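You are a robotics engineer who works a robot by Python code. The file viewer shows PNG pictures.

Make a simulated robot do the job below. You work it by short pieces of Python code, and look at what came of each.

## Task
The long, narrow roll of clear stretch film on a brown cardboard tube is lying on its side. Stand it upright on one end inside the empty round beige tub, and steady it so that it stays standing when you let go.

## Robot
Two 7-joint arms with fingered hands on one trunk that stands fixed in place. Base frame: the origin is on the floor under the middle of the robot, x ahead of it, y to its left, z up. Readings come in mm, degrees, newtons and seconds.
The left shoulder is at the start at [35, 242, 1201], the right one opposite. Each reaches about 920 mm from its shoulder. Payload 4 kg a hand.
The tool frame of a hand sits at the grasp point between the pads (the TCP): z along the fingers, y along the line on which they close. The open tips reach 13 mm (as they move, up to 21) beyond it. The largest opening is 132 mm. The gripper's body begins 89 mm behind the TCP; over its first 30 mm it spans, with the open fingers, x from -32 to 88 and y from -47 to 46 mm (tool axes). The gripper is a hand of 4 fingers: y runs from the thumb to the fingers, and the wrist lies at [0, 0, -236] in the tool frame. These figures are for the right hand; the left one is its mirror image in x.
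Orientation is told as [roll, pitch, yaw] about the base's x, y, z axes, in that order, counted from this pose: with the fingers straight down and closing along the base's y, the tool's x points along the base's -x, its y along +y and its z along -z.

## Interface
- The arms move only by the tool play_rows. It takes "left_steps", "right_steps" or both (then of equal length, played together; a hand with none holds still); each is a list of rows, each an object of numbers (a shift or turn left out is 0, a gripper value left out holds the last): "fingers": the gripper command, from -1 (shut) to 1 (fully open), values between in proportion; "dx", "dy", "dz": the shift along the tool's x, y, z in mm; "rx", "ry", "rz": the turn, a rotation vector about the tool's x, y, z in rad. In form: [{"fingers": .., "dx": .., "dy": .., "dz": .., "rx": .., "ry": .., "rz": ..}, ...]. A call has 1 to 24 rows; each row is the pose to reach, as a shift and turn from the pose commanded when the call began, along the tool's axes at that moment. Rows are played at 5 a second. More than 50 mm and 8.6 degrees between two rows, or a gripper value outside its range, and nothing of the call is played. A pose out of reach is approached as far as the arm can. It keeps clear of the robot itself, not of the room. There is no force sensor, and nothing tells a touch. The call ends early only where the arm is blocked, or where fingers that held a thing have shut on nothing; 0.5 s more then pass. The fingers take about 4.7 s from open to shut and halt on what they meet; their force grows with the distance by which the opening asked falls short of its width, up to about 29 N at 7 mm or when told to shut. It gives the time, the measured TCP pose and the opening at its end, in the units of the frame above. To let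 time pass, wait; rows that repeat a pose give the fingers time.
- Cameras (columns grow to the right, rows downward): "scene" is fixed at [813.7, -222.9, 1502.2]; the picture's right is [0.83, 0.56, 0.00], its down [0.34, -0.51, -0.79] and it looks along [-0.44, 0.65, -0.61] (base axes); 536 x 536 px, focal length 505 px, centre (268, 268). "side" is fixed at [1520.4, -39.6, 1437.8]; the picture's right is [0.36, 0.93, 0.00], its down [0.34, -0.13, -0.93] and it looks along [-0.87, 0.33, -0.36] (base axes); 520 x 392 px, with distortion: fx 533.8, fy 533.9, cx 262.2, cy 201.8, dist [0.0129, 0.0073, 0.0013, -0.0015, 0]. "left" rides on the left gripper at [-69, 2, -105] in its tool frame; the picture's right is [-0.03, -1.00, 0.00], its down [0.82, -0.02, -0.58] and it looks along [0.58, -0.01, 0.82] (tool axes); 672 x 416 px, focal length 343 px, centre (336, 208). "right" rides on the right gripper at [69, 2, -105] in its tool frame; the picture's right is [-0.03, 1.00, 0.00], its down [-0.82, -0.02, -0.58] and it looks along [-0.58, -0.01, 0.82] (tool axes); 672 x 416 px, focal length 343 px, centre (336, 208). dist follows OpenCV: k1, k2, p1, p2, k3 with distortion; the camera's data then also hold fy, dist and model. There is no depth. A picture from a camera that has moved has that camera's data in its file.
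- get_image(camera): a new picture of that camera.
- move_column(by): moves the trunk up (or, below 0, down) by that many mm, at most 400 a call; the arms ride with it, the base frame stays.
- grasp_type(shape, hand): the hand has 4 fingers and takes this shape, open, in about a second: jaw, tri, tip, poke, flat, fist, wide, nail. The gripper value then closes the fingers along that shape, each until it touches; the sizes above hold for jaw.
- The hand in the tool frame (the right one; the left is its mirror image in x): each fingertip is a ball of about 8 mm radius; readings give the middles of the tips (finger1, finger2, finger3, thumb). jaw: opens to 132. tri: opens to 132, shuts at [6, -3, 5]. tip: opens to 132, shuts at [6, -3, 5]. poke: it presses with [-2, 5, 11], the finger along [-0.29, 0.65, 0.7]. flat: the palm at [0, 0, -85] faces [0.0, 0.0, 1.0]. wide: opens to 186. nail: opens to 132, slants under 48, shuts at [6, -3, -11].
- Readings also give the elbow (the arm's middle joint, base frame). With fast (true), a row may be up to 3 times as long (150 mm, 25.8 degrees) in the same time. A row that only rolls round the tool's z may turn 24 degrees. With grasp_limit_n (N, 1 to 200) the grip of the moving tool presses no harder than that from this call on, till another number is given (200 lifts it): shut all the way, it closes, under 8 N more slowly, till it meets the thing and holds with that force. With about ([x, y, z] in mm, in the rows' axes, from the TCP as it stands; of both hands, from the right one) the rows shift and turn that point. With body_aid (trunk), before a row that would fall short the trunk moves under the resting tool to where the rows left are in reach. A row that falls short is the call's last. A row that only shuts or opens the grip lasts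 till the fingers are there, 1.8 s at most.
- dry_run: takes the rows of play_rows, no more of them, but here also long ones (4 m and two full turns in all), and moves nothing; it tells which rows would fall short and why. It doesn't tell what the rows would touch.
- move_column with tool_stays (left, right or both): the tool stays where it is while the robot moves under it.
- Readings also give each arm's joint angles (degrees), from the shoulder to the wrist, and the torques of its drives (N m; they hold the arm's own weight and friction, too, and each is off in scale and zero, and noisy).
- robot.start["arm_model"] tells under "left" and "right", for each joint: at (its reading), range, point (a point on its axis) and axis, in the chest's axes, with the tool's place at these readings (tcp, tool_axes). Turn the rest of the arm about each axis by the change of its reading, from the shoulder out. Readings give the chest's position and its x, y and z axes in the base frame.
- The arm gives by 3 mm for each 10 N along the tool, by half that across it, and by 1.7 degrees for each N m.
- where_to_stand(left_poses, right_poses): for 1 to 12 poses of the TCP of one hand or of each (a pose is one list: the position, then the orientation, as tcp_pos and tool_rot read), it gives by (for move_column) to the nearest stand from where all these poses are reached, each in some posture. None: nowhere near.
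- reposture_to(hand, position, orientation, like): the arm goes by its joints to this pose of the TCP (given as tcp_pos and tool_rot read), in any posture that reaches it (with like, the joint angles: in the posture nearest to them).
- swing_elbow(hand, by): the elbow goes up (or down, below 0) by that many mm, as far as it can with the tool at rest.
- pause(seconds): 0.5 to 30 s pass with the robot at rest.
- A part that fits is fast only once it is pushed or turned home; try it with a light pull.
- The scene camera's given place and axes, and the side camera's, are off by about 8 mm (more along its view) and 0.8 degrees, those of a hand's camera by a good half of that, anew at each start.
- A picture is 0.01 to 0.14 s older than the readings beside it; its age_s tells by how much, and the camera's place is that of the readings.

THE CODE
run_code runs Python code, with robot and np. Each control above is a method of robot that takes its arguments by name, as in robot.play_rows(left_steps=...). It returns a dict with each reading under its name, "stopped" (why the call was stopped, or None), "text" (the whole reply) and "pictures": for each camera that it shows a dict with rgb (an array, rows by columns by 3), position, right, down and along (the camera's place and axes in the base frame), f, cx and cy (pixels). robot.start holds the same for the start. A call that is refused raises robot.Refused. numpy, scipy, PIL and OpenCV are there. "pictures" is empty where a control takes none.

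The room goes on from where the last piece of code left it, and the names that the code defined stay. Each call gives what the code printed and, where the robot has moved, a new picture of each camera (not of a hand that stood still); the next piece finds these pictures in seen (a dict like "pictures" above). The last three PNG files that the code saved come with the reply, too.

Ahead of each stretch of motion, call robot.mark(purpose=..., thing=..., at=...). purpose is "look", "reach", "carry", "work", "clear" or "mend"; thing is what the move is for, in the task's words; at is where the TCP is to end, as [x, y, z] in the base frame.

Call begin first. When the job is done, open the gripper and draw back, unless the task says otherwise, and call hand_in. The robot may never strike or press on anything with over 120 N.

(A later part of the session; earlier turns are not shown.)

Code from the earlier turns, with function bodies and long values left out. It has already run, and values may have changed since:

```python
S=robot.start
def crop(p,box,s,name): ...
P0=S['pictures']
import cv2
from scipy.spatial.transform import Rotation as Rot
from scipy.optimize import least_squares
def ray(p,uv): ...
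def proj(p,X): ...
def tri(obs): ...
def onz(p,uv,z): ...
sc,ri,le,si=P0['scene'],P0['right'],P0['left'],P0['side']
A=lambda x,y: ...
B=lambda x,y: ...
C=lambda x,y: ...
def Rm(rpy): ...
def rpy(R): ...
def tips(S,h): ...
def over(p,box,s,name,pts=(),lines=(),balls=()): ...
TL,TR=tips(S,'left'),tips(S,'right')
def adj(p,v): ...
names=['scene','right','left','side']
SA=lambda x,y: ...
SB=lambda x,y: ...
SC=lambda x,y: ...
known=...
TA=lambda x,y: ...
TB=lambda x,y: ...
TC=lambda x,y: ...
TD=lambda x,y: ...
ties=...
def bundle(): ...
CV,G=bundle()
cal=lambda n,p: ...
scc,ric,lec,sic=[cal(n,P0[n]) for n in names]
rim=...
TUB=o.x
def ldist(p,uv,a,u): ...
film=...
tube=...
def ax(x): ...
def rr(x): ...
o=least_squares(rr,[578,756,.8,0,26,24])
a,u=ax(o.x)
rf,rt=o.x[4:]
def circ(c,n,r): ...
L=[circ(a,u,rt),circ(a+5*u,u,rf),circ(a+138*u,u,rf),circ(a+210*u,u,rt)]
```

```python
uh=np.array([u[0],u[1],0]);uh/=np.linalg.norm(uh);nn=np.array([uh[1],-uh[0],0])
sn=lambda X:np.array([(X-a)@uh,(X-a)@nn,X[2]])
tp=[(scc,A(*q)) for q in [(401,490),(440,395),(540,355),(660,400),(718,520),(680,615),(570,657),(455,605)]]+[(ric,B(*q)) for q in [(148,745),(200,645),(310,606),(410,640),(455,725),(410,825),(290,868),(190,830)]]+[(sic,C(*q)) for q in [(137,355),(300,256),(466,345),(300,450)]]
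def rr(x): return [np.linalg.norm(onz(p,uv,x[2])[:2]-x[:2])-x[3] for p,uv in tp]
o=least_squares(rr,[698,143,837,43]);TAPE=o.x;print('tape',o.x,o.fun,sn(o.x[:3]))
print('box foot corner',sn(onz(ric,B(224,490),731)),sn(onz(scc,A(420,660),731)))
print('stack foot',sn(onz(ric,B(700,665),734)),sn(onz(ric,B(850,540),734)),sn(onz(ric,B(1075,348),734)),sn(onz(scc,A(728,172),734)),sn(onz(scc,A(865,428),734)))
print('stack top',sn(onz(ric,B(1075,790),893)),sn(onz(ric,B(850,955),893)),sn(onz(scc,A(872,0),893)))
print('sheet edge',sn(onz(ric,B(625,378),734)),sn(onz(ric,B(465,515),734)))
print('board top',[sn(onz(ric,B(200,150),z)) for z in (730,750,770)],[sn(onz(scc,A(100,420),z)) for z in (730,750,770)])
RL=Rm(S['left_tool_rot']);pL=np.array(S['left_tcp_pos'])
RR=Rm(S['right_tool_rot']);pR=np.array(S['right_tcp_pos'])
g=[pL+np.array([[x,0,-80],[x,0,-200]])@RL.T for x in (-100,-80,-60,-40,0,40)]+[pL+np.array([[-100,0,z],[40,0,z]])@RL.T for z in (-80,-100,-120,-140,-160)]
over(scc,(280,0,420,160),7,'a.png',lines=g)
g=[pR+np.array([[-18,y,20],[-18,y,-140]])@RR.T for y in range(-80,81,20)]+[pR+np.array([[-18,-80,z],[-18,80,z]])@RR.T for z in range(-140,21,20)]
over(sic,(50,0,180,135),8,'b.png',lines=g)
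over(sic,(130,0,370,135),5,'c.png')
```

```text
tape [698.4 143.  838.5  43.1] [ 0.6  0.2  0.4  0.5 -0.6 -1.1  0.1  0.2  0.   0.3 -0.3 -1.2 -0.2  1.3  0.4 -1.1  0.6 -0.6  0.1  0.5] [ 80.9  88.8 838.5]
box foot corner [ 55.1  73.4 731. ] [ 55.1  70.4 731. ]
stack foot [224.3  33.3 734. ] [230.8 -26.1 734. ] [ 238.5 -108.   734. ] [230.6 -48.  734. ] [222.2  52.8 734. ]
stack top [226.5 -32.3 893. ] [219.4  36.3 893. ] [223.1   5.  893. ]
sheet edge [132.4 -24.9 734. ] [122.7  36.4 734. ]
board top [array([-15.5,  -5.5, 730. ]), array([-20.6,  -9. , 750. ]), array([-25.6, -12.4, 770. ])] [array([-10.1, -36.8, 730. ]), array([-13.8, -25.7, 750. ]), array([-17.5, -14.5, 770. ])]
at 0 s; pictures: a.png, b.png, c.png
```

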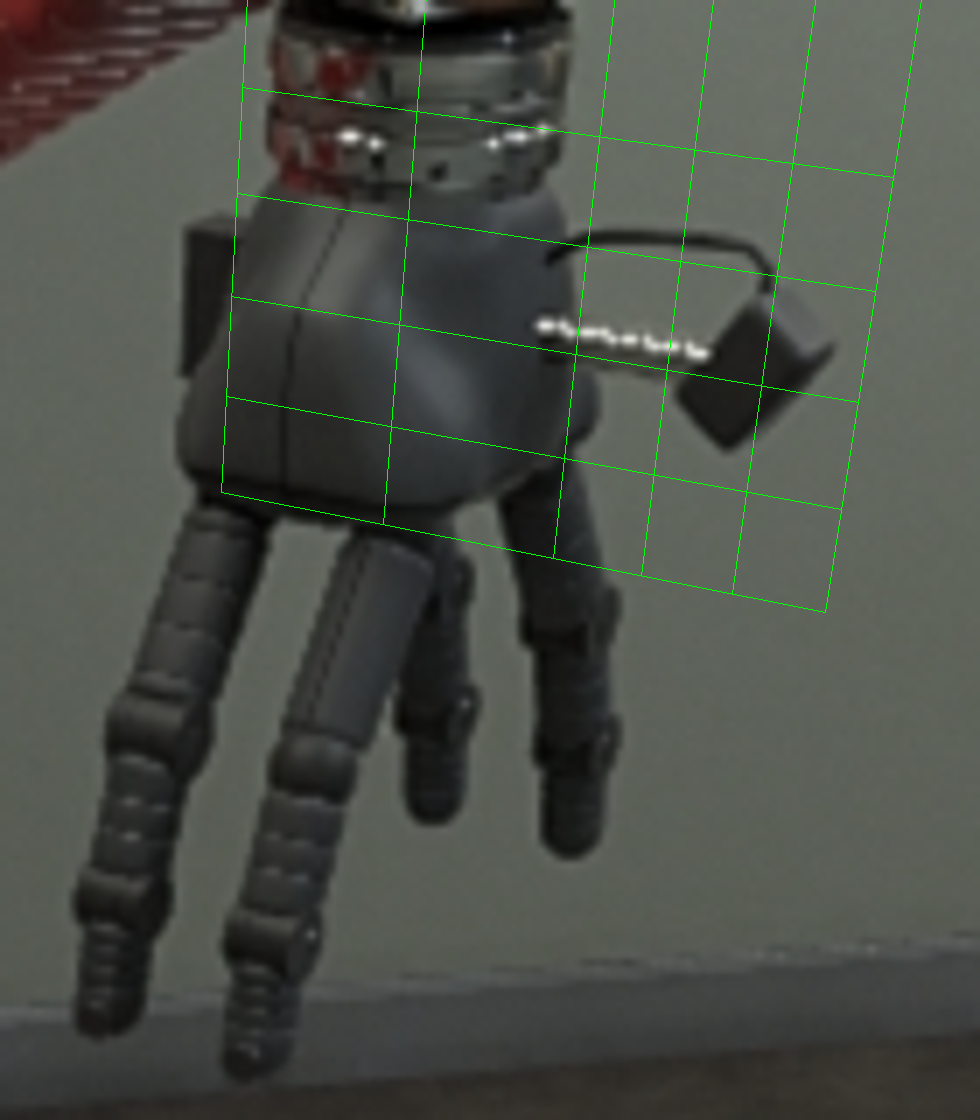

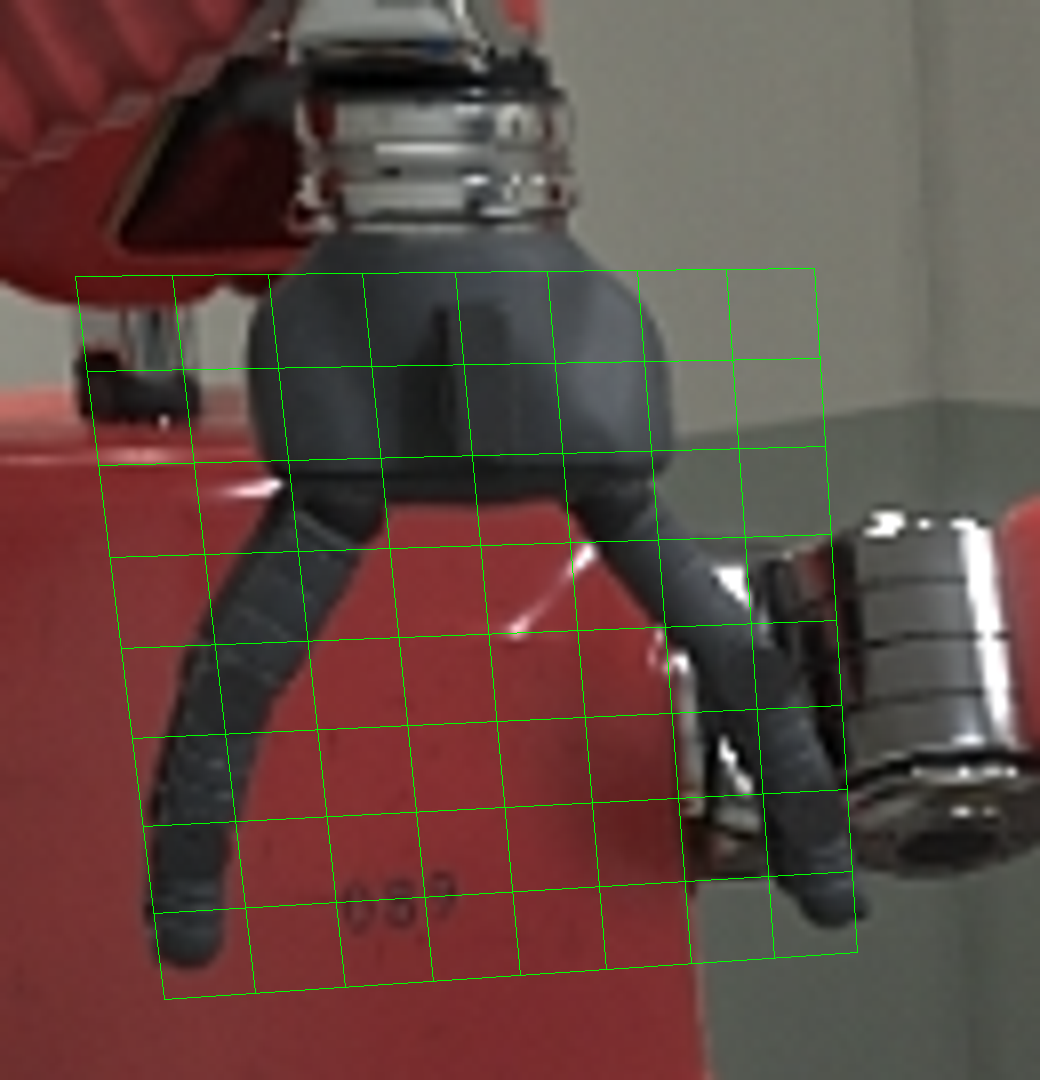

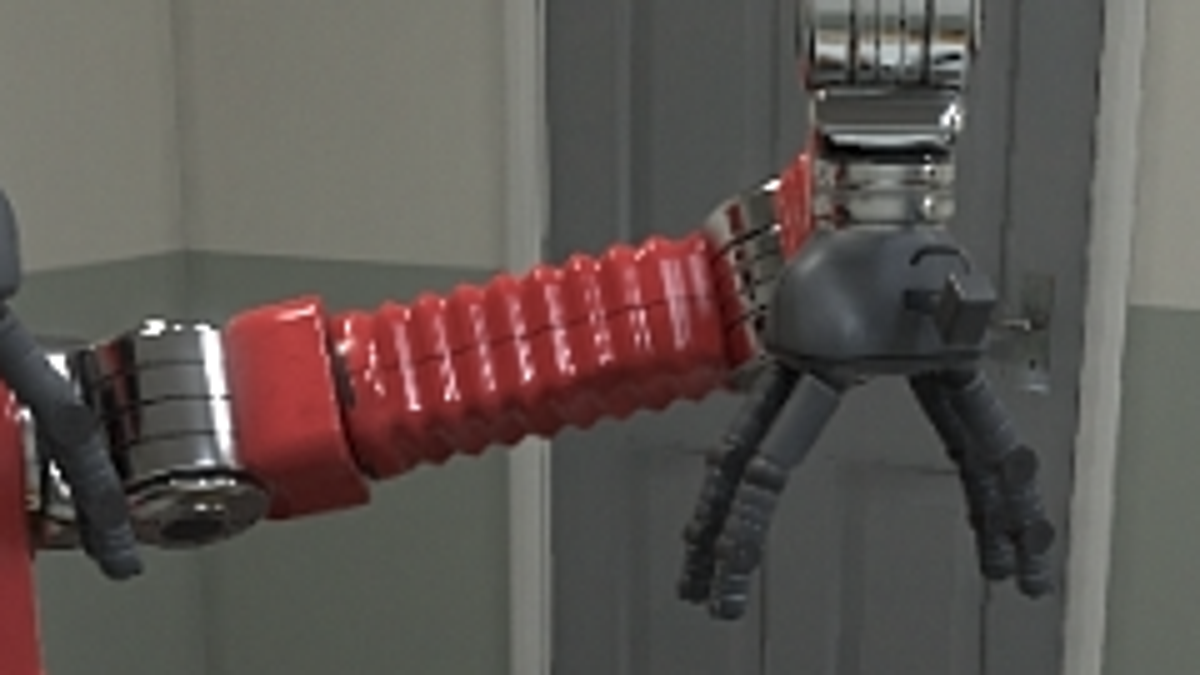

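```python
from scipy.spatial.transform import Slerp
Z=np.array([0,0,1.])
def Rgrasp(th,uu):
    x=-uu/np.linalg.norm(uu);n_=np.cross(uu,Z);n_/=np.linalg.norm(n_)
    z=-Z*np.cos(np.radians(th))+n_*np.sin(np.radians(th));z-=x*(z@x);z/=np.linalg.norm(z)
    return np.c_[x,np.cross(z,x),z]
def Rplace(az):
    z=np.array([np.cos(np.radians(az)),np.sin(np.radians(az)),0]);x=-Z
    return np.c_[x,np.cross(z,x),z]
cmd=[pL.copy(),RL.copy()]
def mkrows(poses,base=None):
    p0,R_=base or cmd;rows=[]
    for p,R,f in poses:
        d=R_.T@(p-p0);r=Rot.from_matrix(R_.T@R).as_rotvec()
        row=dict(zip(['dx','dy','dz','rx','ry','rz'],map(float,np.r_[d,r])))
        if f is not None: row['fingers']=float(f)
        rows.append(row)
    return rows
def play(poses,**k):
    global last
    last=robot.play_rows(left_steps=mkrows(poses),**k)
    cmd[0],cmd[1]=poses[-1][0].copy(),poses[-1][1].copy()
    print(last['text']);print('cmd',cmd[0],rpy(cmd[1]))
    return last
sm=lambda t:(lambda t:t*t*(3-2*t))(np.clip(t,0,1))
def sl(Ra,Rb,t): return Ra@Rot.from_rotvec(t*Rot.from_matrix(Ra.T@Rb).as_rotvec()).as_matrix()
Rg=Rgrasp(18,u);cg=a+105*u;pg=cg-8*Rg[:,2]
pre=pg-135*Rg[:,2]
Rp=Rplace(30);pp=np.array([TUB[0],TUB[1],1002])-8*Rp[:,2]
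print(pg,rpy(Rg),pre,pp,rpy(Rp))
up=pg-130*Rg[:,2]-30*uh
seq=[(pre,Rg,None),(pg,Rg,None),(up,Rg,None),(np.array([570,260,1000.]),sl(Rg,Rp,.3),None),(pp+100*Z,Rp,None),(pp,Rp,None),(pp-90*Rp[:,2]+30*Z,Rp,None),(pp-130*Rp[:,2]+120*Z,Rp,None)]
r=robot.dry_run(left_steps=mkrows(seq));print(r)
```

```text
solution.py:74: UserWarning: Gimbal lock detected. Setting third angle to zero since it is not possible to uniquely determine all angles.
[637.9 215.4 767.6] [-18.   -1.6  54.5] [601.8 236.7 895.9] [ 500.8  583.  1002. ] [ 30. -90.   0.]
{'stopped': None, 'text': 'left hand would fall short: row 5, 6, 7, 8 (row 5: joint 3, 5 at its end (1 is at the shoulder); short by 126.0 mm and 23.0 degrees; the last pose is in reach with the trunk moved by 100.0 mm; with body_aid the robot looks for a place from which the rows are in reach)\nleft fingertips at the last pose, as now bent (base frame): [[355.0, 585.0, 1141.0], [355.0, 585.0, 1105.0], [429.0, 457.0, 1105.0], [429.0, 457.0, 1141.0]]', 'left hand would fall short': 'row 5, 6, 7, 8 (row 5: joint 3, 5 at its end (1 is at the shoulder); short by 126.0 mm and 23.0 degrees; the last pose is in reach with the trunk moved by 100.0 mm; with body_aid the robot looks for a place from which the rows are in reach)', 'left fingertips at the last pose, as now bent (base frame)': [[355.0, 585.0, 1141.0], [355.0, 585.0, 1105.0], [429.0, 457.0, 1105.0], [429.0, 457.0, 1141.0]], 'pictures': {}}
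at 0 s; pictures: scene, side
```

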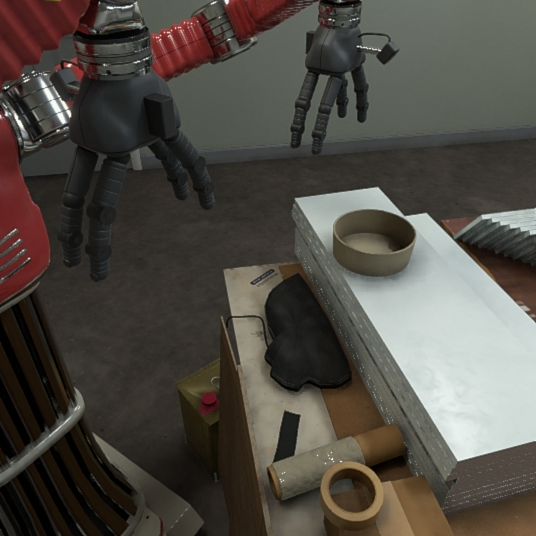

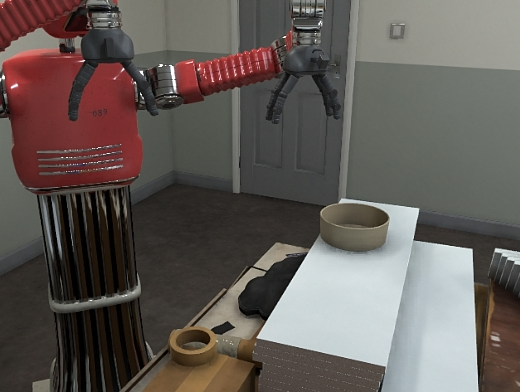

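```python
import warnings;warnings.filterwarnings('ignore')
AM=S['arm_model']['left'];CP=np.array(S['chest position']);CA=np.array(S['chest axes']).T
q0=np.array(AM['at']);QR=np.array(AM['range']);PT=np.array(AM['point']);AX=np.array(AM['axis'])
def fk(q,dz=0):
    R=np.eye(3);t=np.zeros(3);pts=[];axs=[]
    for i in range(7):
        pts.append(R@PT[i]+t);axs.append(R@AX[i])
        Ri=cv2.Rodrigues(AX[i]*np.radians(q[i]-q0[i]))[0]
        t=t+R@(PT[i]-Ri@PT[i]);R=R@Ri
    c=CP+dz*Z
    return CA@(R@np.array(AM['tcp'])+t)+c,CA@R@np.array(AM['tool_axes']).T,np.array(pts)@CA.T+c,np.array(axs)@CA.T
print(fk(q0)[0],fk(q0)[2][3])
def ik(p,R,q,dz=0,it=60,lim=True):
    q=np.array(q,float)
    for _ in range(it):
        P,Rr,pts,axs=fk(q,dz)
        e=np.r_[p-P,300*Rot.from_matrix(R@Rr.T).as_rotvec()]
        if np.linalg.norm(e)<.3:break
        J=np.r_[np.cross(axs,P-pts).T,300*axs.T]
        d=np.degrees(J.T@np.linalg.solve(J@J.T+100*np.eye(6),e));d*=min(1,20/np.abs(d).max())
        q=q+d
        if lim:q=np.clip(q,QR[:,0],QR[:,1])
    return q,np.linalg.norm(e)
def follow(seq,q=q0,start=None,dz=0,lim=False):
    p_,R_=start or cmd
    for p,R,_ in seq:
        for t in np.linspace(0,1,11)[1:]: q,e=ik(p_+(p-p_)*t,sl(R_,R,t),q,dz,lim=lim)
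        p_,R_=p,R;print(p,q,round(e,1),'elbow',fk(q,dz)[2][3])
    return q
follow(seq)
rng=np.random.default_rng(0)
for az in (-30,-10,10,30,60,90):
    R=Rplace(az);p=np.array([TUB[0],TUB[1],1002])-8*R[:,2];sol=[]
    for k in range(40):
        q,e=ik(p,R,rng.uniform(QR[:,0],QR[:,1]))
        if e<1 and q[5]>0: sol.append((fk(q)[2][3],q))
    sol.sort(key=lambda s:s[0][2]);print('az',az,len(sol))
    for el,q in sol[::max(1,len(sol)//5)]:print('   ',el,q)
```

```text
[ 454.7  467.  1194.9] [ 175.   557.4 1286.1]
[601.8 236.7 895.9] [  95.1   47.3 -105.5   93.8  -95.5   58.4   12.9] 0.0 elbow [ 297.9  481.7 1200.8]
[637.9 215.4 767.6] [  82.3   35.6 -107.4   74.9  -97.6   47.     8.3] 0.3 elbow [ 333.1  424.1 1133.3]
[585.7 211.4 891.2] [  95.2   46.2 -106.3   97.8  -98.4   58.3   18.9] 0.2 elbow [ 302.4  476.6 1200.7]
[ 570.  260. 1000.] [ 109.1   50.6 -110.   116.9 -118.9   75.5   30.3] 0.0 elbow [ 276.4  497.  1257.9]
[ 500.8  583.  1102. ] [ 114.1  101.  -126.8  127.6 -199.5   59.6   12.2] 0.0 elbow [   2.   593.8 1168.4]
[ 500.8  583.  1002. ] [ 107.5   91.  -141.   119.6 -214.5   68.4   34. ] 0.0 elbow [  54.6  595.9 1181. ]
[ 422.8  538.  1032. ] [ 105.9  105.3 -138.1  137.4 -218.    70.6   22.1] 0.2 elbow [ -30.9  588.5 1162.6]
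[ 388.2  518.  1122. ] [ 105.2  117.1 -120.   151.3 -201.6   66.4    4.9] 0.0 elbow [ -95.1  569.  1157.7]
az -30 13
    [160.4 421.7 921.3] [  24.5   26.1   60.    77.1  -94.7   95.  -160.3]
    [ 91.4 463.5 929.2] [  10.5   35.    47.    77.1  -75.4   79.  -161.7]
    [252.6 386.9 960. ] [  44.2   19.2   78.8   77.1 -121.8  115.  -167.1]
    [  14.3  586.  1116.2] [-30.7  75.   17.3  77.2   8.2  50.8 154.3]
    [  41.6  596.  1175.2] [ 117.2   93.6 -147.    77.1   32.8   55.4  139.1]
    [ 149.1  573.  1261.7] [-45.4 112.4 -20.3  77.1  74.2  78.1 121.1]
    [ 246.1  520.7 1265.7] [117.2  49.2 147.   77.1 100.7 100.  120.1]
az -10 15
    [ 79.  389.2 880.9] [   7.7   20.6   53.1   98.1  -94.5   64.3 -149.8]
    [ -5.3 462.9 926.3] [ 170.   144.7 -139.    98.   -74.    41.4 -152.7]
    [ -43.5  523.9 1000.5] [ 154.9  130.  -146.2   98.   -41.5   24.5 -172. ]
    [  34.6  595.7 1230.9] [ 27.8  99.1 -69.   98.   78.8  45.8 100.6]
    [  79.7  587.9 1267.9] [-12.4 105.6 -39.5  98.   88.7  57.   99. ]
az 10 10
    [ 61.5 332.6 858.8] [   4.2   11.1   48.5  112.6 -118.7   45.6 -133.5]
    [-36.2 449.1 922. ] [ 163.8  147.  -145.7  112.5 -127.5   18.7 -101.7]
    [309.7 220.4 976. ] [  54.    -8.5   91.3  112.5 -140.9   91.7 -172. ]
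    [ 361.9  236.1 1060.3] [  71.4   -5.7  106.6  112.5 -154.   101.8  172. ]
    [  50.1  594.2 1242.9] [  9.7 100.5 -52.9 112.5 120.4  53.9  64.2]
az 30 10
    [ 64.  289.5 850.4] [   4.     4.6   38.6  119.6 -164.    33.5 -100.2]
    [ 64.  289.6 850.4] [   4.     4.6   38.6  119.6 -164.    33.5 -100.2]
    [115.7 233.5 855.2] [  13.    -5.    47.4  119.6 -153.1   38.8 -122.5]
    [293.9 137.6 980.6] [  52.5  -22.1   86.6  119.6 -144.4   64.  -172. ]
    [  53.7  595.9 1180.2] [ 112.2   91.2 -145.6  119.6  145.5   68.3   33.8]
az 60 3
    [ 92.8 328.8 861.6] [  7.9  13.1  13.3 113.8 125.   58.3 -36.8]
    [ 90.8 518.2 984.9] [ 10.1  52.9 -18.7 113.8 142.4  90.1  -6.3]
    [ 100.2  536.7 1013.8] [ 14.3  58.6 -26.7 113.8 146.5  94.   -1. ]
az 90 7
    [209.9 260.3 892.1] [ 27.9   1.7  14.4  90.8  92.   75.6 -25.8]
    [237.4 177.9 915.9] [ 34.3 -13.1  32.4  90.8  75.1  58.3 -23.7]
    [202.9 460.9 976.9] [ 34.7  40.9 -33.3  90.8 135.8 115.   -8.8]
    [ 312.9  461.1 1237.7] [ 106.2   41.  -146.6   90.8 -135.9  115.    54.4]
    [ 313.1  460.8 1238. ] [ 106.3   40.9 -146.8   90.8 -135.7  115.    54.5]
    [ 313.5  460.2 1238.6] [ 106.4   40.8 -147.    90.8 -135.5  114.9   54.7]
    [ 380.7  175.8 1254.2] [106.4 -13.5 147.   90.8 -74.5  57.8  69.3]
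at 0 s; pictures: none, as the robot has not moved
```

```python
from scipy.interpolate import CubicSpline,BPoly
def bez(P,t):
    P=[np.array(x,float) for x in P]
    while len(P)>1:P=[(1-t)*P[i]+t*P[i+1] for i in range(len(P)-1)]
    return P[0]
def ease(n,k=3):
    v=np.minimum(np.minimum(np.arange(1,n+1),np.arange(n,0,-1)),k).astype(float);return np.cumsum(v)/v.sum()
up=pg-190*Rg[:,2]-30*uh
for az,t0 in ((-20,0.1),(-20,.25),(-30,.15),(-10,.25)):
    Rp=Rplace(az);pp=np.array([TUB[0],TUB[1],1002])-8*Rp[:,2];ab=pp+90*Z
    car=[(bez([up,up+[-30,40,130],ab+[0,-90,20],ab],t),sl(Rg,Rp,np.clip((t-t0)/(1-t0),0,1)),None) for t in np.linspace(0,1,11)[1:]]
    seq=[(pre,Rg,None),(pg,Rg,None),(up,Rg,None)]+car+[(pp,Rp,None),(pp-80*Rp[:,2]+20*Z,Rp,None),(pp-140*Rp[:,2]+80*Z,Rp,None)]
    print(az,t0,np.degrees(Rot.from_matrix(Rg.T@Rp).magnitude()));follow(seq)
    print(robot.dry_run(left_steps=mkrows(seq))['text'])
```

```text
-20 0.1 101.65863643760721
[601.8 236.7 895.9] [  95.1   47.3 -105.5   93.8  -95.5   58.4   12.9] 0.0 elbow [ 297.9  481.7 1200.8]
[637.9 215.4 767.6] [  82.3   35.6 -107.4   74.9  -97.6   47.     8.3] 0.3 elbow [ 333.1  424.1 1133.3]
[569.7 220.9 948.2] [ 100.7   50.1 -104.4  103.1  -94.7   63.8   18.8] 0.0 elbow [ 284.9  494.  1225.4]
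[560.4 238.5 984.3] [ 104.2   53.4 -102.9  105.2  -91.5   67.4   16.7] 0.0 elbow [ 267.9  508.2 1238.5]
[ 550.9  265.9 1015. ] [ 107.9   60.1 -103.1  113.8  -99.5   67.3   14.3] 0.0 elbow [ 233.6  533.7 1244.9]
[ 541.4  301.2 1040.4] [ 110.3   68.3 -103.1  121.  -107.2   65.8    8.7] 0.1 elbow [ 189.8  559.5 1240.6]
[ 532.2  342.1 1060.7] [ 111.6   77.9 -103.1  126.3 -114.    61.8   -0.2] 0.1 elbow [ 136.4  581.5 1226.6]
[ 523.7  386.5 1076.3] [ 111.7   88.2 -103.3  128.9 -118.9   54.   -12.1] 0.1 elbow [  77.1  594.6 1207.1]
[ 516.   432.5 1087.5] [ 110.9   97.9 -104.   128.2 -120.4   42.2  -26.9] 0.2 elbow [  20.3  596.4 1188.2]
[ 509.5  477.9 1094.3] [ 108.6  105.1 -104.7  124.  -114.4   27.4  -46.8] 0.0 elbow [ -23.   591.2 1176.8]
[ 504.5  520.6 1097.2] [ 105.4  108.7 -106.   116.8  -82.2   13.1  -90. ] 0.1 elbow [ -45.8  586.4 1174.9]
[ 501.3  558.6 1096.3] [ 136.8  115.9 -128.4  107.   -52.4   23.8 -136.8] 0.0 elbow [ -47.2  570.6 1095.8]
[ 500.2  589.7 1092. ] [ 156.3  122.6 -137.7   95.3  -44.1   38.6 -160. ] 0.2 elbow [ -22.3  551.1 1036.5]
[ 500.2  589.7 1002. ] [ 163.2  130.3 -146.1   88.4  -43.7   42.8 -172. ] 0.2 elbow [-14.5 522.7 989.7]
[ 425.   617.1 1022. ] [ 151.2  133.6 -131.3   91.9  -42.    50.2 -170.4] 0.1 elbow [-67.7 514.1 998. ]
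[ 368.6  637.6 1082. ] [ 141.9  134.2 -116.8   95.5  -40.5   55.6 -163.7] 0.1 elbow [-103.5  514.8 1021.9]
every row is in reach
left fingertips at the last pose, as now bent (base frame): [[398.0, 706.0, 1101.0], [398.0, 706.0, 1065.0], [348.0, 567.0, 1065.0], [347.0, 567.0, 1101.0]]
-20 0.25 101.65863643760721
[601.8 236.7 895.9] [  95.1   47.3 -105.5   93.8  -95.5   58.4   12.9] 0.0 elbow [ 297.9  481.7 1200.8]
[637.9 215.4 767.6] [  82.3   35.6 -107.4   74.9  -97.6   47.     8.3] 0.3 elbow [ 333.1  424.1 1133.3]
[569.7 220.9 948.2] [ 100.7   50.1 -104.4  103.1  -94.7   63.8   18.8] 0.0 elbow [ 284.9  494.  1225.4]
[560.4 238.5 984.3] [ 104.2   53.4 -102.9  105.2  -91.5   67.4   16.7] 0.0 elbow [ 267.9  508.2 1238.5]
[ 550.9  265.9 1015. ] [ 107.3   57.6 -101.6  106.4  -88.5   70.9   13.2] 0.0 elbow [ 246.   524.6 1246.6]
[ 541.4  301.2 1040.4] [ 110.2   64.1 -101.1  111.1  -91.7   71.7    8.4] 0.0 elbow [ 211.7  546.9 1248. ]
[ 532.2  342.1 1060.7] [ 112.2   73.5 -100.8  118.8 -100.6   68.6    0.8] 0.1 elbow [ 160.7  572.4 1237.3]
[ 523.7  386.5 1076.3] [ 112.6   83.9 -100.8  124.1 -108.2   62.1  -10.2] 0.1 elbow [ 101.6  590.5 1217.8]
[ 516.   432.5 1087.5] [ 111.9   94.5 -101.5  126.  -113.    50.9  -24.4] 0.1 elbow [  40.2  596.9 1195.9]
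[ 509.5  477.9 1094.3] [ 110.5  103.3 -103.3  123.8 -111.7   35.6  -42.9] 0.3 elbow [ -11.8  593.  1178.9]
[ 504.5  520.6 1097.2] [ 107.9  108.5 -105.7  117.6  -92.4   18.7  -76.3] 0.0 elbow [ -43.   586.8 1171.9]
[ 501.3  558.6 1096.3] [ 133.7  114.9 -126.1  107.9  -55.4   22.8 -131.2] 0.0 elbow [ -48.4  573.3 1105.6]
[ 500.2  589.7 1092. ] [ 156.8  122.9 -137.7   95.3  -44.9   38.9 -159.5] 0.0 elbow [ -21.5  550.2 1034.5]
[ 500.2  589.7 1002. ] [ 163.5  130.7 -146.    88.4  -44.5   43.1 -171.5] 0.2 elbow [-13.7 521.5 987.9]
[ 425.   617.1 1022. ] [ 151.6  133.9 -131.2   91.9  -42.6   50.5 -170. ] 0.1 elbow [-66.8 513.  996.1]
[ 368.6  637.6 1082. ] [ 142.5  134.3 -116.7   95.5  -41.1   55.8 -163.3] 0.1 elbow [-102.4  514.1 1020. ]
every row is in reach
left fingertips at the last pose, as now bent (base frame): [[398.0, 706.0, 1101.0], [398.0, 706.0, 1065.0], [348.0, 567.0, 1065.0], [347.0, 567.0, 1101.0]]
-30 0.15 106.31349168973043
[601.8 236.7 895.9] [  95.1   47.3 -105.5   93.8  -95.5   58.4   12.9] 0.0 elbow [ 297.9  481.7 1200.8]
[637.9 215.4 767.6] [  82.3   35.6 -107.4   74.9  -97.6   47.     8.3] 0.3 elbow [ 333.1  424.1 1133.3]
[569.7 220.9 948.2] [ 100.7   50.1 -104.4  103.1  -94.7   63.8   18.8] 0.0 elbow [ 284.9  494.  1225.4]
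[560.4 238.5 984.3] [ 104.2   53.4 -102.9  105.2  -91.5   67.4   16.7] 0.0 elbow [ 267.9  508.2 1238.5]
[ 551.   266.1 1015. ] [ 107.5   59.3 -102.2  110.5  -94.    68.4   13. ] 0.0 elbow [ 237.8  530.8 1245.2]
[ 541.5  301.4 1040.4] [ 109.9   68.1 -102.   118.3 -101.6   65.8    6.3] 0.1 elbow [ 190.9  559.  1240.3]
[ 532.4  342.5 1060.7] [ 110.9   78.3 -101.7  123.7 -107.8   60.6   -4.2] 0.1 elbow [ 134.4  582.2 1225.6]
[ 524.   387.2 1076.3] [ 110.9   88.9 -101.8  126.1 -110.8   51.6  -18.7] 0.1 elbow [  73.   595.  1206.1]
[ 516.4  433.3 1087.5] [ 110.1   98.4 -102.7  124.6 -107.8   39.1  -38.4] 0.3 elbow [  17.1  596.2 1188.3]
[ 510.   478.9 1094.3] [ 109.3  104.9 -104.8  119.2  -90.7   26.2  -69.7] 0.0 elbow [ -21.6  591.4 1176.3]
[ 505.   521.7 1097.2] [ 122.8  109.4 -117.7  110.3  -57.6   25.1 -117.1] 0.0 elbow [ -37.   584.5 1143.3]
[ 501.9  559.8 1096.3] [ 143.8  114.3 -132.5   98.6  -40.6   36.9 -148.7] 0.3 elbow [ -27.2  573.7 1091.6]
[ 500.8  591.  1092. ] [ 160.6  117.  -143.    84.4  -32.6   51.7 -169.5] 0.2 elbow [   3.   565.5 1058.7]
[ 500.8  591.  1002. ] [ 167.3  123.2 -153.    77.2  -32.6   55.4 -180. ] 0.2 elbow [  12.2  545.6 1018.7]
[ 431.5  631.  1022. ] [ 154.9  124.2 -137.7   77.1  -31.5   63.6 -178.6] 0.1 elbow [ -30.6  546.1 1030.4]
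[ 379.5  661.  1082. ] [ 145.3  123.7 -122.1   78.1  -31.4   69.8 -171.9] 0.1 elbow [ -58.6  550.6 1053.4]
left hand would fall short: row 14 (row 14: joint 3, 7 at its end (1 is at the shoulder); short by 45.0 mm and 0.0 degrees; another posture of the arm reaches the last pose; with body_aid the robot looks for a place from which the rows are in reach)
left fingertips at the last pose, as now bent (base frame): [[420.0, 723.0, 1101.0], [420.0, 723.0, 1065.0], [346.0, 595.0, 1065.0], [346.0, 595.0, 1101.0]]
-10 0.25 97.5785432862097
[601.8 236.7 895.9] [  95.1   47.3 -105.5   93.8  -95.5   58.4   12.9] 0.0 elbow [ 297.9  481.7 1200.8]
[637.9 215.4 767.6] [  82.3   35.6 -107.4   74.9  -97.6   47.     8.3] 0.3 elbow [ 333.1  424.1 1133.3]
[569.7 220.9 948.2] [ 100.7   50.1 -104.4  103.1  -94.7   63.8   18.8] 0.0 elbow [ 284.9  494.  1225.4]
[560.4 238.5 984.3] [ 104.2   53.4 -102.9  105.2  -91.5   67.4   16.7] 0.0 elbow [ 267.9  508.2 1238.5]
[ 550.9  265.8 1015. ] [ 107.3   57.6 -101.6  106.4  -88.5   70.9   13.2] 0.0 elbow [ 246.   524.6 1246.7]
[ 541.3  300.9 1040.4] [ 110.4   63.7 -101.2  111.   -91.9   72.2    9.2] 0.0 elbow [ 213.6  545.6 1249.1]
[ 532.1  341.6 1060.7] [ 112.7   72.2 -101.3  118.9 -101.5   70.5    3.4] 0.1 elbow [ 167.   569.6 1240.6]
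[ 523.5  385.9 1076.3] [ 113.4   82.  -101.4  124.8 -110.7   65.8   -5.3] 0.1 elbow [ 112.2  588.1 1222.4]
[ 515.8  431.6 1087.5] [ 112.8   92.4 -102.   127.9 -118.7   56.6  -16.3] 0.1 elbow [  52.7  596.6 1200.1]
[ 509.2  476.8 1094.3] [ 111.4  101.8 -103.9  127.4 -124.4   42.3  -28.5] 0.1 elbow [  -2.5  594.3 1180.7]
[ 504.2  519.4 1097.2] [ 109.   108.3 -106.5  123.2 -126.2   24.1  -41.9] 0.2 elbow [ -41.7  587.  1170.2]
[ 501.   557.3 1096.3] [  98.4  109.9 -104.8  115.4 -122.6    1.2  -55.6] 0.2 elbow [ -55.2  584.7 1185.1]
[ 499.8  588.3 1092. ] [  91.5  107.4 -106.6  104.9 -128.8  -21.4  -57.4] 0.2 elbow [ -41.8  588.3 1194.8]
[ 499.8  588.3 1002. ] [  96.1  100.9 -125.8   98.  -115.6  -34.3  -73.4] 0.0 elbow [  -5.4  594.  1181. ]
[ 421.   602.2 1022. ] [  89.   113.7 -118.1  104.6 -128.3  -35.5  -63.8] 0.1 elbow [ -82.   576.7 1195.5]
[ 361.9  612.7 1082. ] [  78.7  125.1 -105.3  110.6 -136.3  -37.4  -51.8] 0.2 elbow [-139.2  548.5 1238.4]
every row is in reach
left fingertips at the last pose, as now bent (base frame): [[379.0, 685.0, 1101.0], [379.0, 685.0, 1065.0], [354.0, 539.0, 1065.0], [353.0, 539.0, 1101.0]]
at 0 s; pictures: scene, side
```

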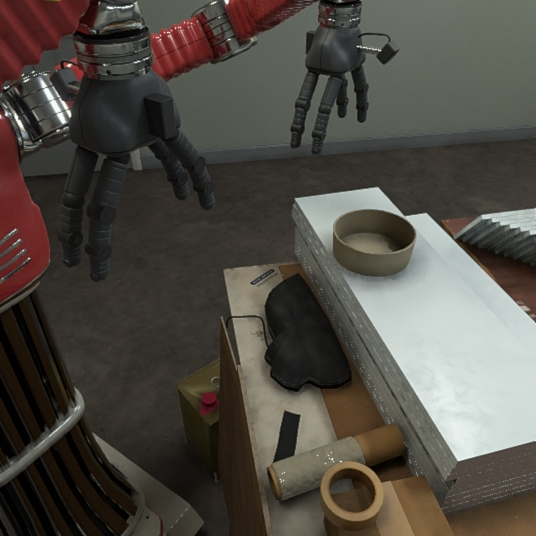

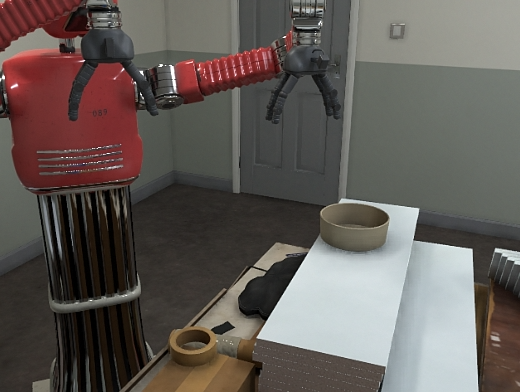

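```python
Rg=Rgrasp(18,u);pre=pg-125*Rg[:,2]-4*nn
fo=72/66-1
ts=ease(16,3)
poses=[(bez([pL,pL+(pre-pL)*.4+[0,0,30],pre-70*Rg[:,2],pre],t),sl(RL,Rg,min(1,t/.92)),1+(fo-1)*min(1,(i+1)/12)) for i,t in enumerate(ts)]
print(max(np.linalg.norm(poses[i+1][0]-poses[i][0]) for i in range(len(poses)-1)))
d=robot.dry_run(left_steps=mkrows(poses));print(d['text'])
if 'every row' in d['text']:
    robot.mark(purpose='reach',thing='roll of clear stretch film',at=pg.tolist())
    play(poses)
```

```text
34.67827089857346
every row is in reach
left fingertips at the last pose, as now bent (base frame): [[556.0, 293.0, 861.0], [535.0, 264.0, 860.0], [649.0, 181.0, 905.0], [670.0, 210.0, 907.0]]
t: 4.1
left_tcp_pos: [602.0, 237.0, 890.1]
left_tool_rot: [-17.9, -1.6, 54.2]
left_opening: 71.4
left_shape: jaw
left_fingertips: [[-18.5, 43.5, 4.9], [18.1, 43.7, 4.8], [18.1, -43.8, 4.9], [-18.0, -43.7, 4.2]]
left_joint angles: [94.1, 47.4, -104.5, 93.8, -96.1, 58.8, 12.6]
left_joint torques: [18.34, 0.04, 9.09, -0.25, -0.09, -0.27, 0.04]
left_elbow: [294.5, 481.9, 1196.6]
right_tcp_pos: [466.7, 57.1, 1230.0]
right_tool_rot: [0.1, 0.1, 0.0]
right_opening: 132.0
right_shape: jaw
right_fingertips: [[18.6, 74.3, 5.2], [-18.5, 73.9, 4.9], [-18.8, -74.0, 5.1], [17.9, -73.6, 4.7]]
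right_joint angles: [112.1, 0.9, -69.2, 70.8, 102.2, -115.3, -14.0]
right_joint torques: [16.95, 2.53, 7.07, -0.09, 0.15, -0.61, -0.21]
right_elbow: [368.6, -221.7, 1321.4]
left joints allow a turn about the tool's z of: [180.0, -160.0]
trunk travel left (down, up): [-427.0, 328.0]
chest position: [17.4, -0.3, 1200.2]
chest axes: [[0.9982, 0.0, -0.0601], [0.0, 1.0, 0.0], [0.0601, 0.0, 0.9982]]
cmd [601.2 237.4 886.4] [-18.   -1.6  54.5]
at 4 s; pictures: scene, left, side
```

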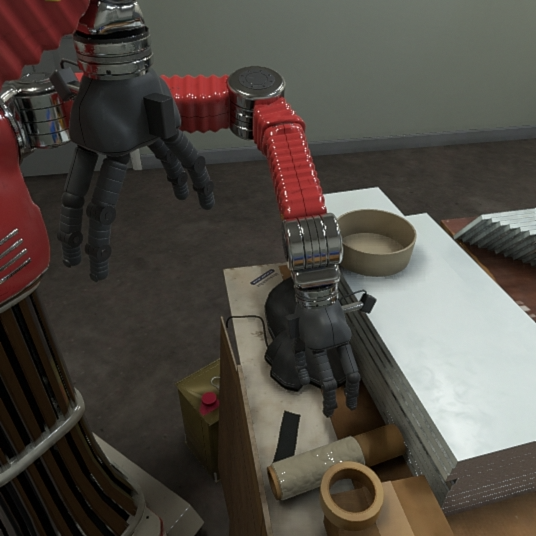

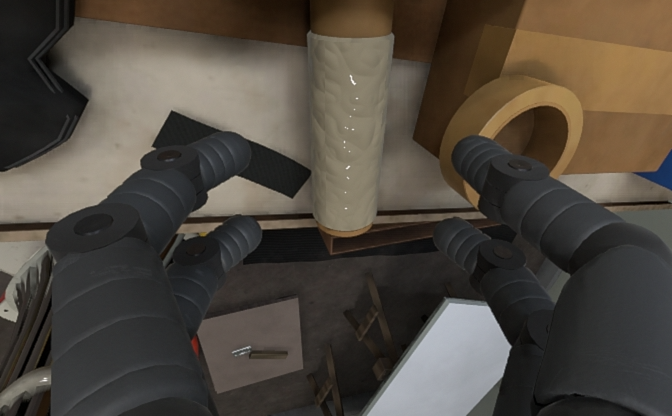

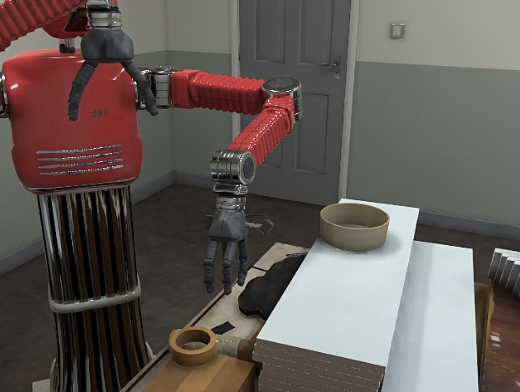

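```python
P1=dict(seen);S1=last
print({k:v for k,v in P1['left'].items() if k!='rgb'})
l1=cal('left',P1['left'])
p1=np.array(S1['left_tcp_pos']);R1=Rm(S1['left_tool_rot'])
print('cam in tool',R1.T@(P1['left']['position']-p1))
T1=tips(S1,'left')
L=[circ(a,u,rt),circ(a+5*u,u,rf),circ(a+146*u,u,rf),circ(a+223*u,u,rt),circ(TAPE[:3],Z,TAPE[3]),circ(np.r_[TAPE[:2],811],Z,TAPE[3])]
over(l1,(0,0,672,416),2,'a.png',lines=L,pts=[G['strip1'],G['strip2'],G['boxt']],balls=[(X,8) for X in T1])
over(cal('scene',P1['scene']),(270,270,420,440),6,'b.png',balls=[(X,8) for X in T1])
over(cal('side',P1['side']),(180,190,290,310),8,'c.png',balls=[(X,8) for X in T1])
def intool(p,uv,pos,R,x):
    o,d=ray(p,uv);o=R.T@(o-pos);d=R.T@d;return o+d*(x-o[0])/d[0]
for uv in [(169,157),(95,228),(519,166)]:print(intool(l1,uv,p1,R1,-28))
for uv in [(194,252),(502,254)]:print(intool(l1,uv,p1,R1,8))
print(intool(l1,(620,255),p1,R1,-18))
```

```text
{'position': array([612. , 310.7, 991.1]), 'right': array([ 0.8, -0.5,  0.3]), 'down': array([-0.6, -0.6,  0.5]), 'along': array([-0.1, -0.6, -0.8]), 'f': 342.9, 'cx': 336.0, 'cy': 208.0, 'age_s': 0.104}
cam in tool [ -68.4    2.8 -105.1]
[-28.   54.1 -17.4]
[-28.   56.4 -50. ]
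[-28.  -45.5 -19.1]
[  8.   54.7 -17.8]
[  8.  -52.4 -16.4]
[-18.  -61.9 -44.7]
at 4 s; pictures: a.png, b.png, c.png
```

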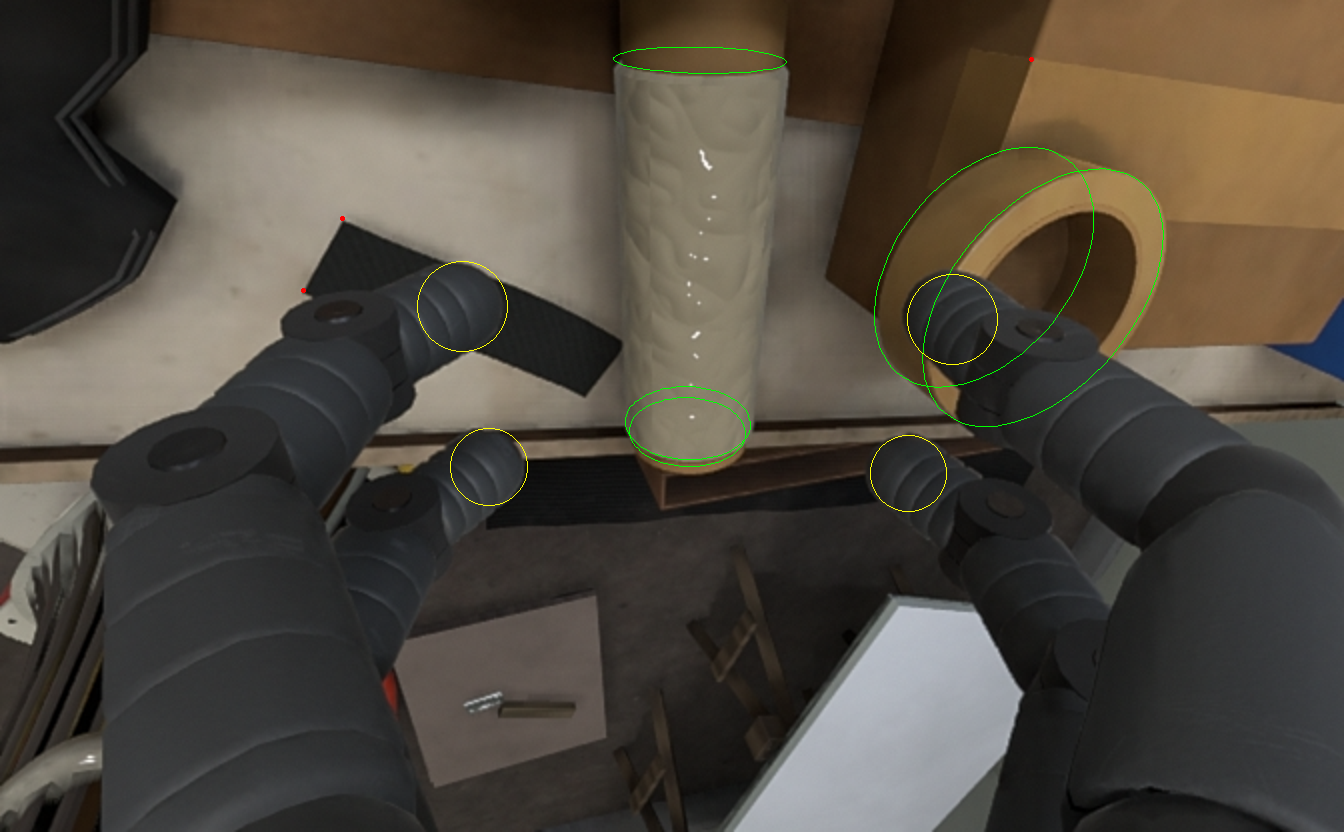

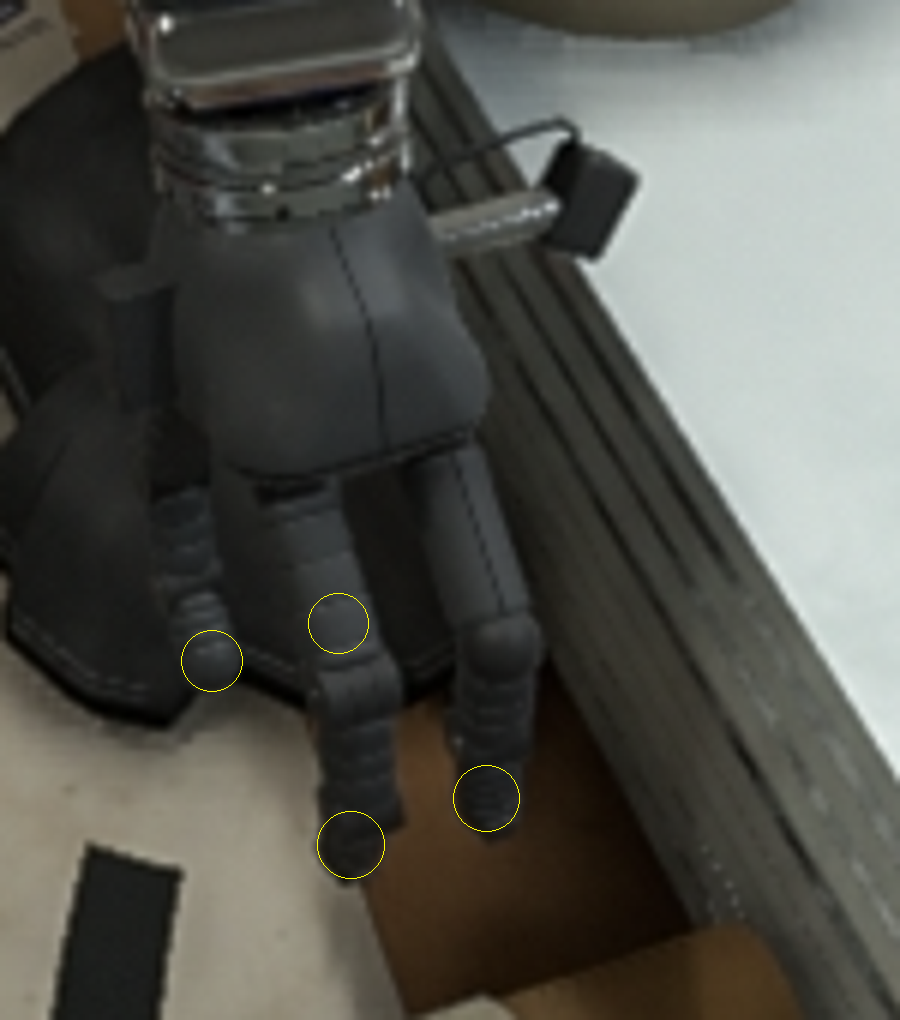

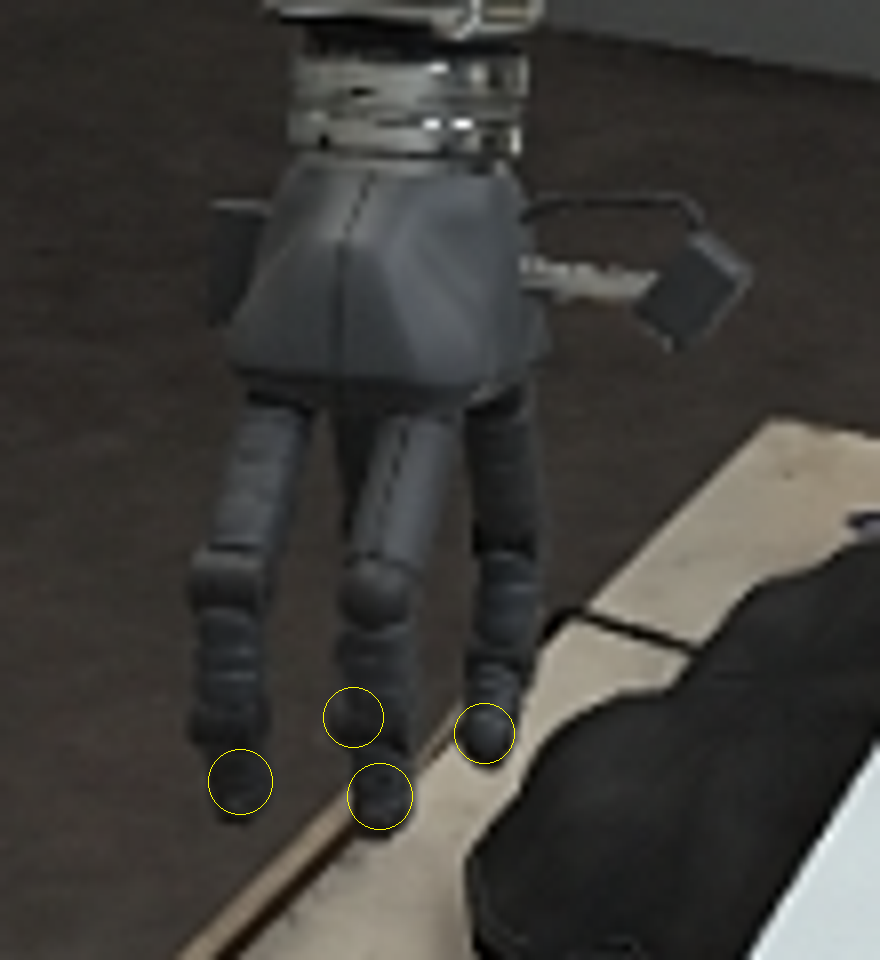

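```python
H=lambda x,y:(x/2,y/2)
ties['strip1'].append(('left',P1['left'],H(343,221)));ties['strip2'].append(('left',P1['left'],H(304,293)));ties['boxt'].append(('left',P1['left'],H(1032,59)))
for X,uv in zip(T1,[(460,306),(487,469),(906,473),(949,315)]):known.append(('left',P1['left'],X,H(*uv),2))
CV,G=bundle()
for k in CV:print(k,np.round(CV[k],2).tolist())
for k in G:print(k,G[k])
scc,ric,lec,sic=[cal(n,P0[n]) for n in names];l1=cal('left',P1['left'])
over(l1,(280,0,470,260),4,'a.png')
over(scc,(400,400,536,536),7,'b.png')
over(sic,(230,310,310,392),10,'c.png')
```

```text
cost 19.483056999249424 154 1.7759330280303043
scene [-3.52, 1.09, 1.62, 0.42, -0.33, -0.34]
right [-1.66, -5.33, -1.41, -0.4, 0.18, 0.15]
left [-3.8, -3.42, -3.24, 0.11, -0.37, 0.33]
side [-1.27, 2.83, -2.72, 0.31, 0.31, -0.53]
strip1 [538.4 276.1 732.5]
strip2 [509.4 267.5 733.3]
tape [698.3 142.4 837.4]
boxc [770.3 238.  811.1]
boxt [733.8 200.8 811.6]
stack1 [804.6 228.  893.2]
stack2 [256.3 694.  894.2]
stack3 [397.3 860.7 894.2]
tablec [150.9 536.8 731.9]
brownc [259.9 623.7 735.1]
label [249.4 568.6 731.8]
board [247.9 408.8 722. ]
rollend [578.3 128.4 756.7]
at 4 s; pictures: a.png, b.png, c.png
```

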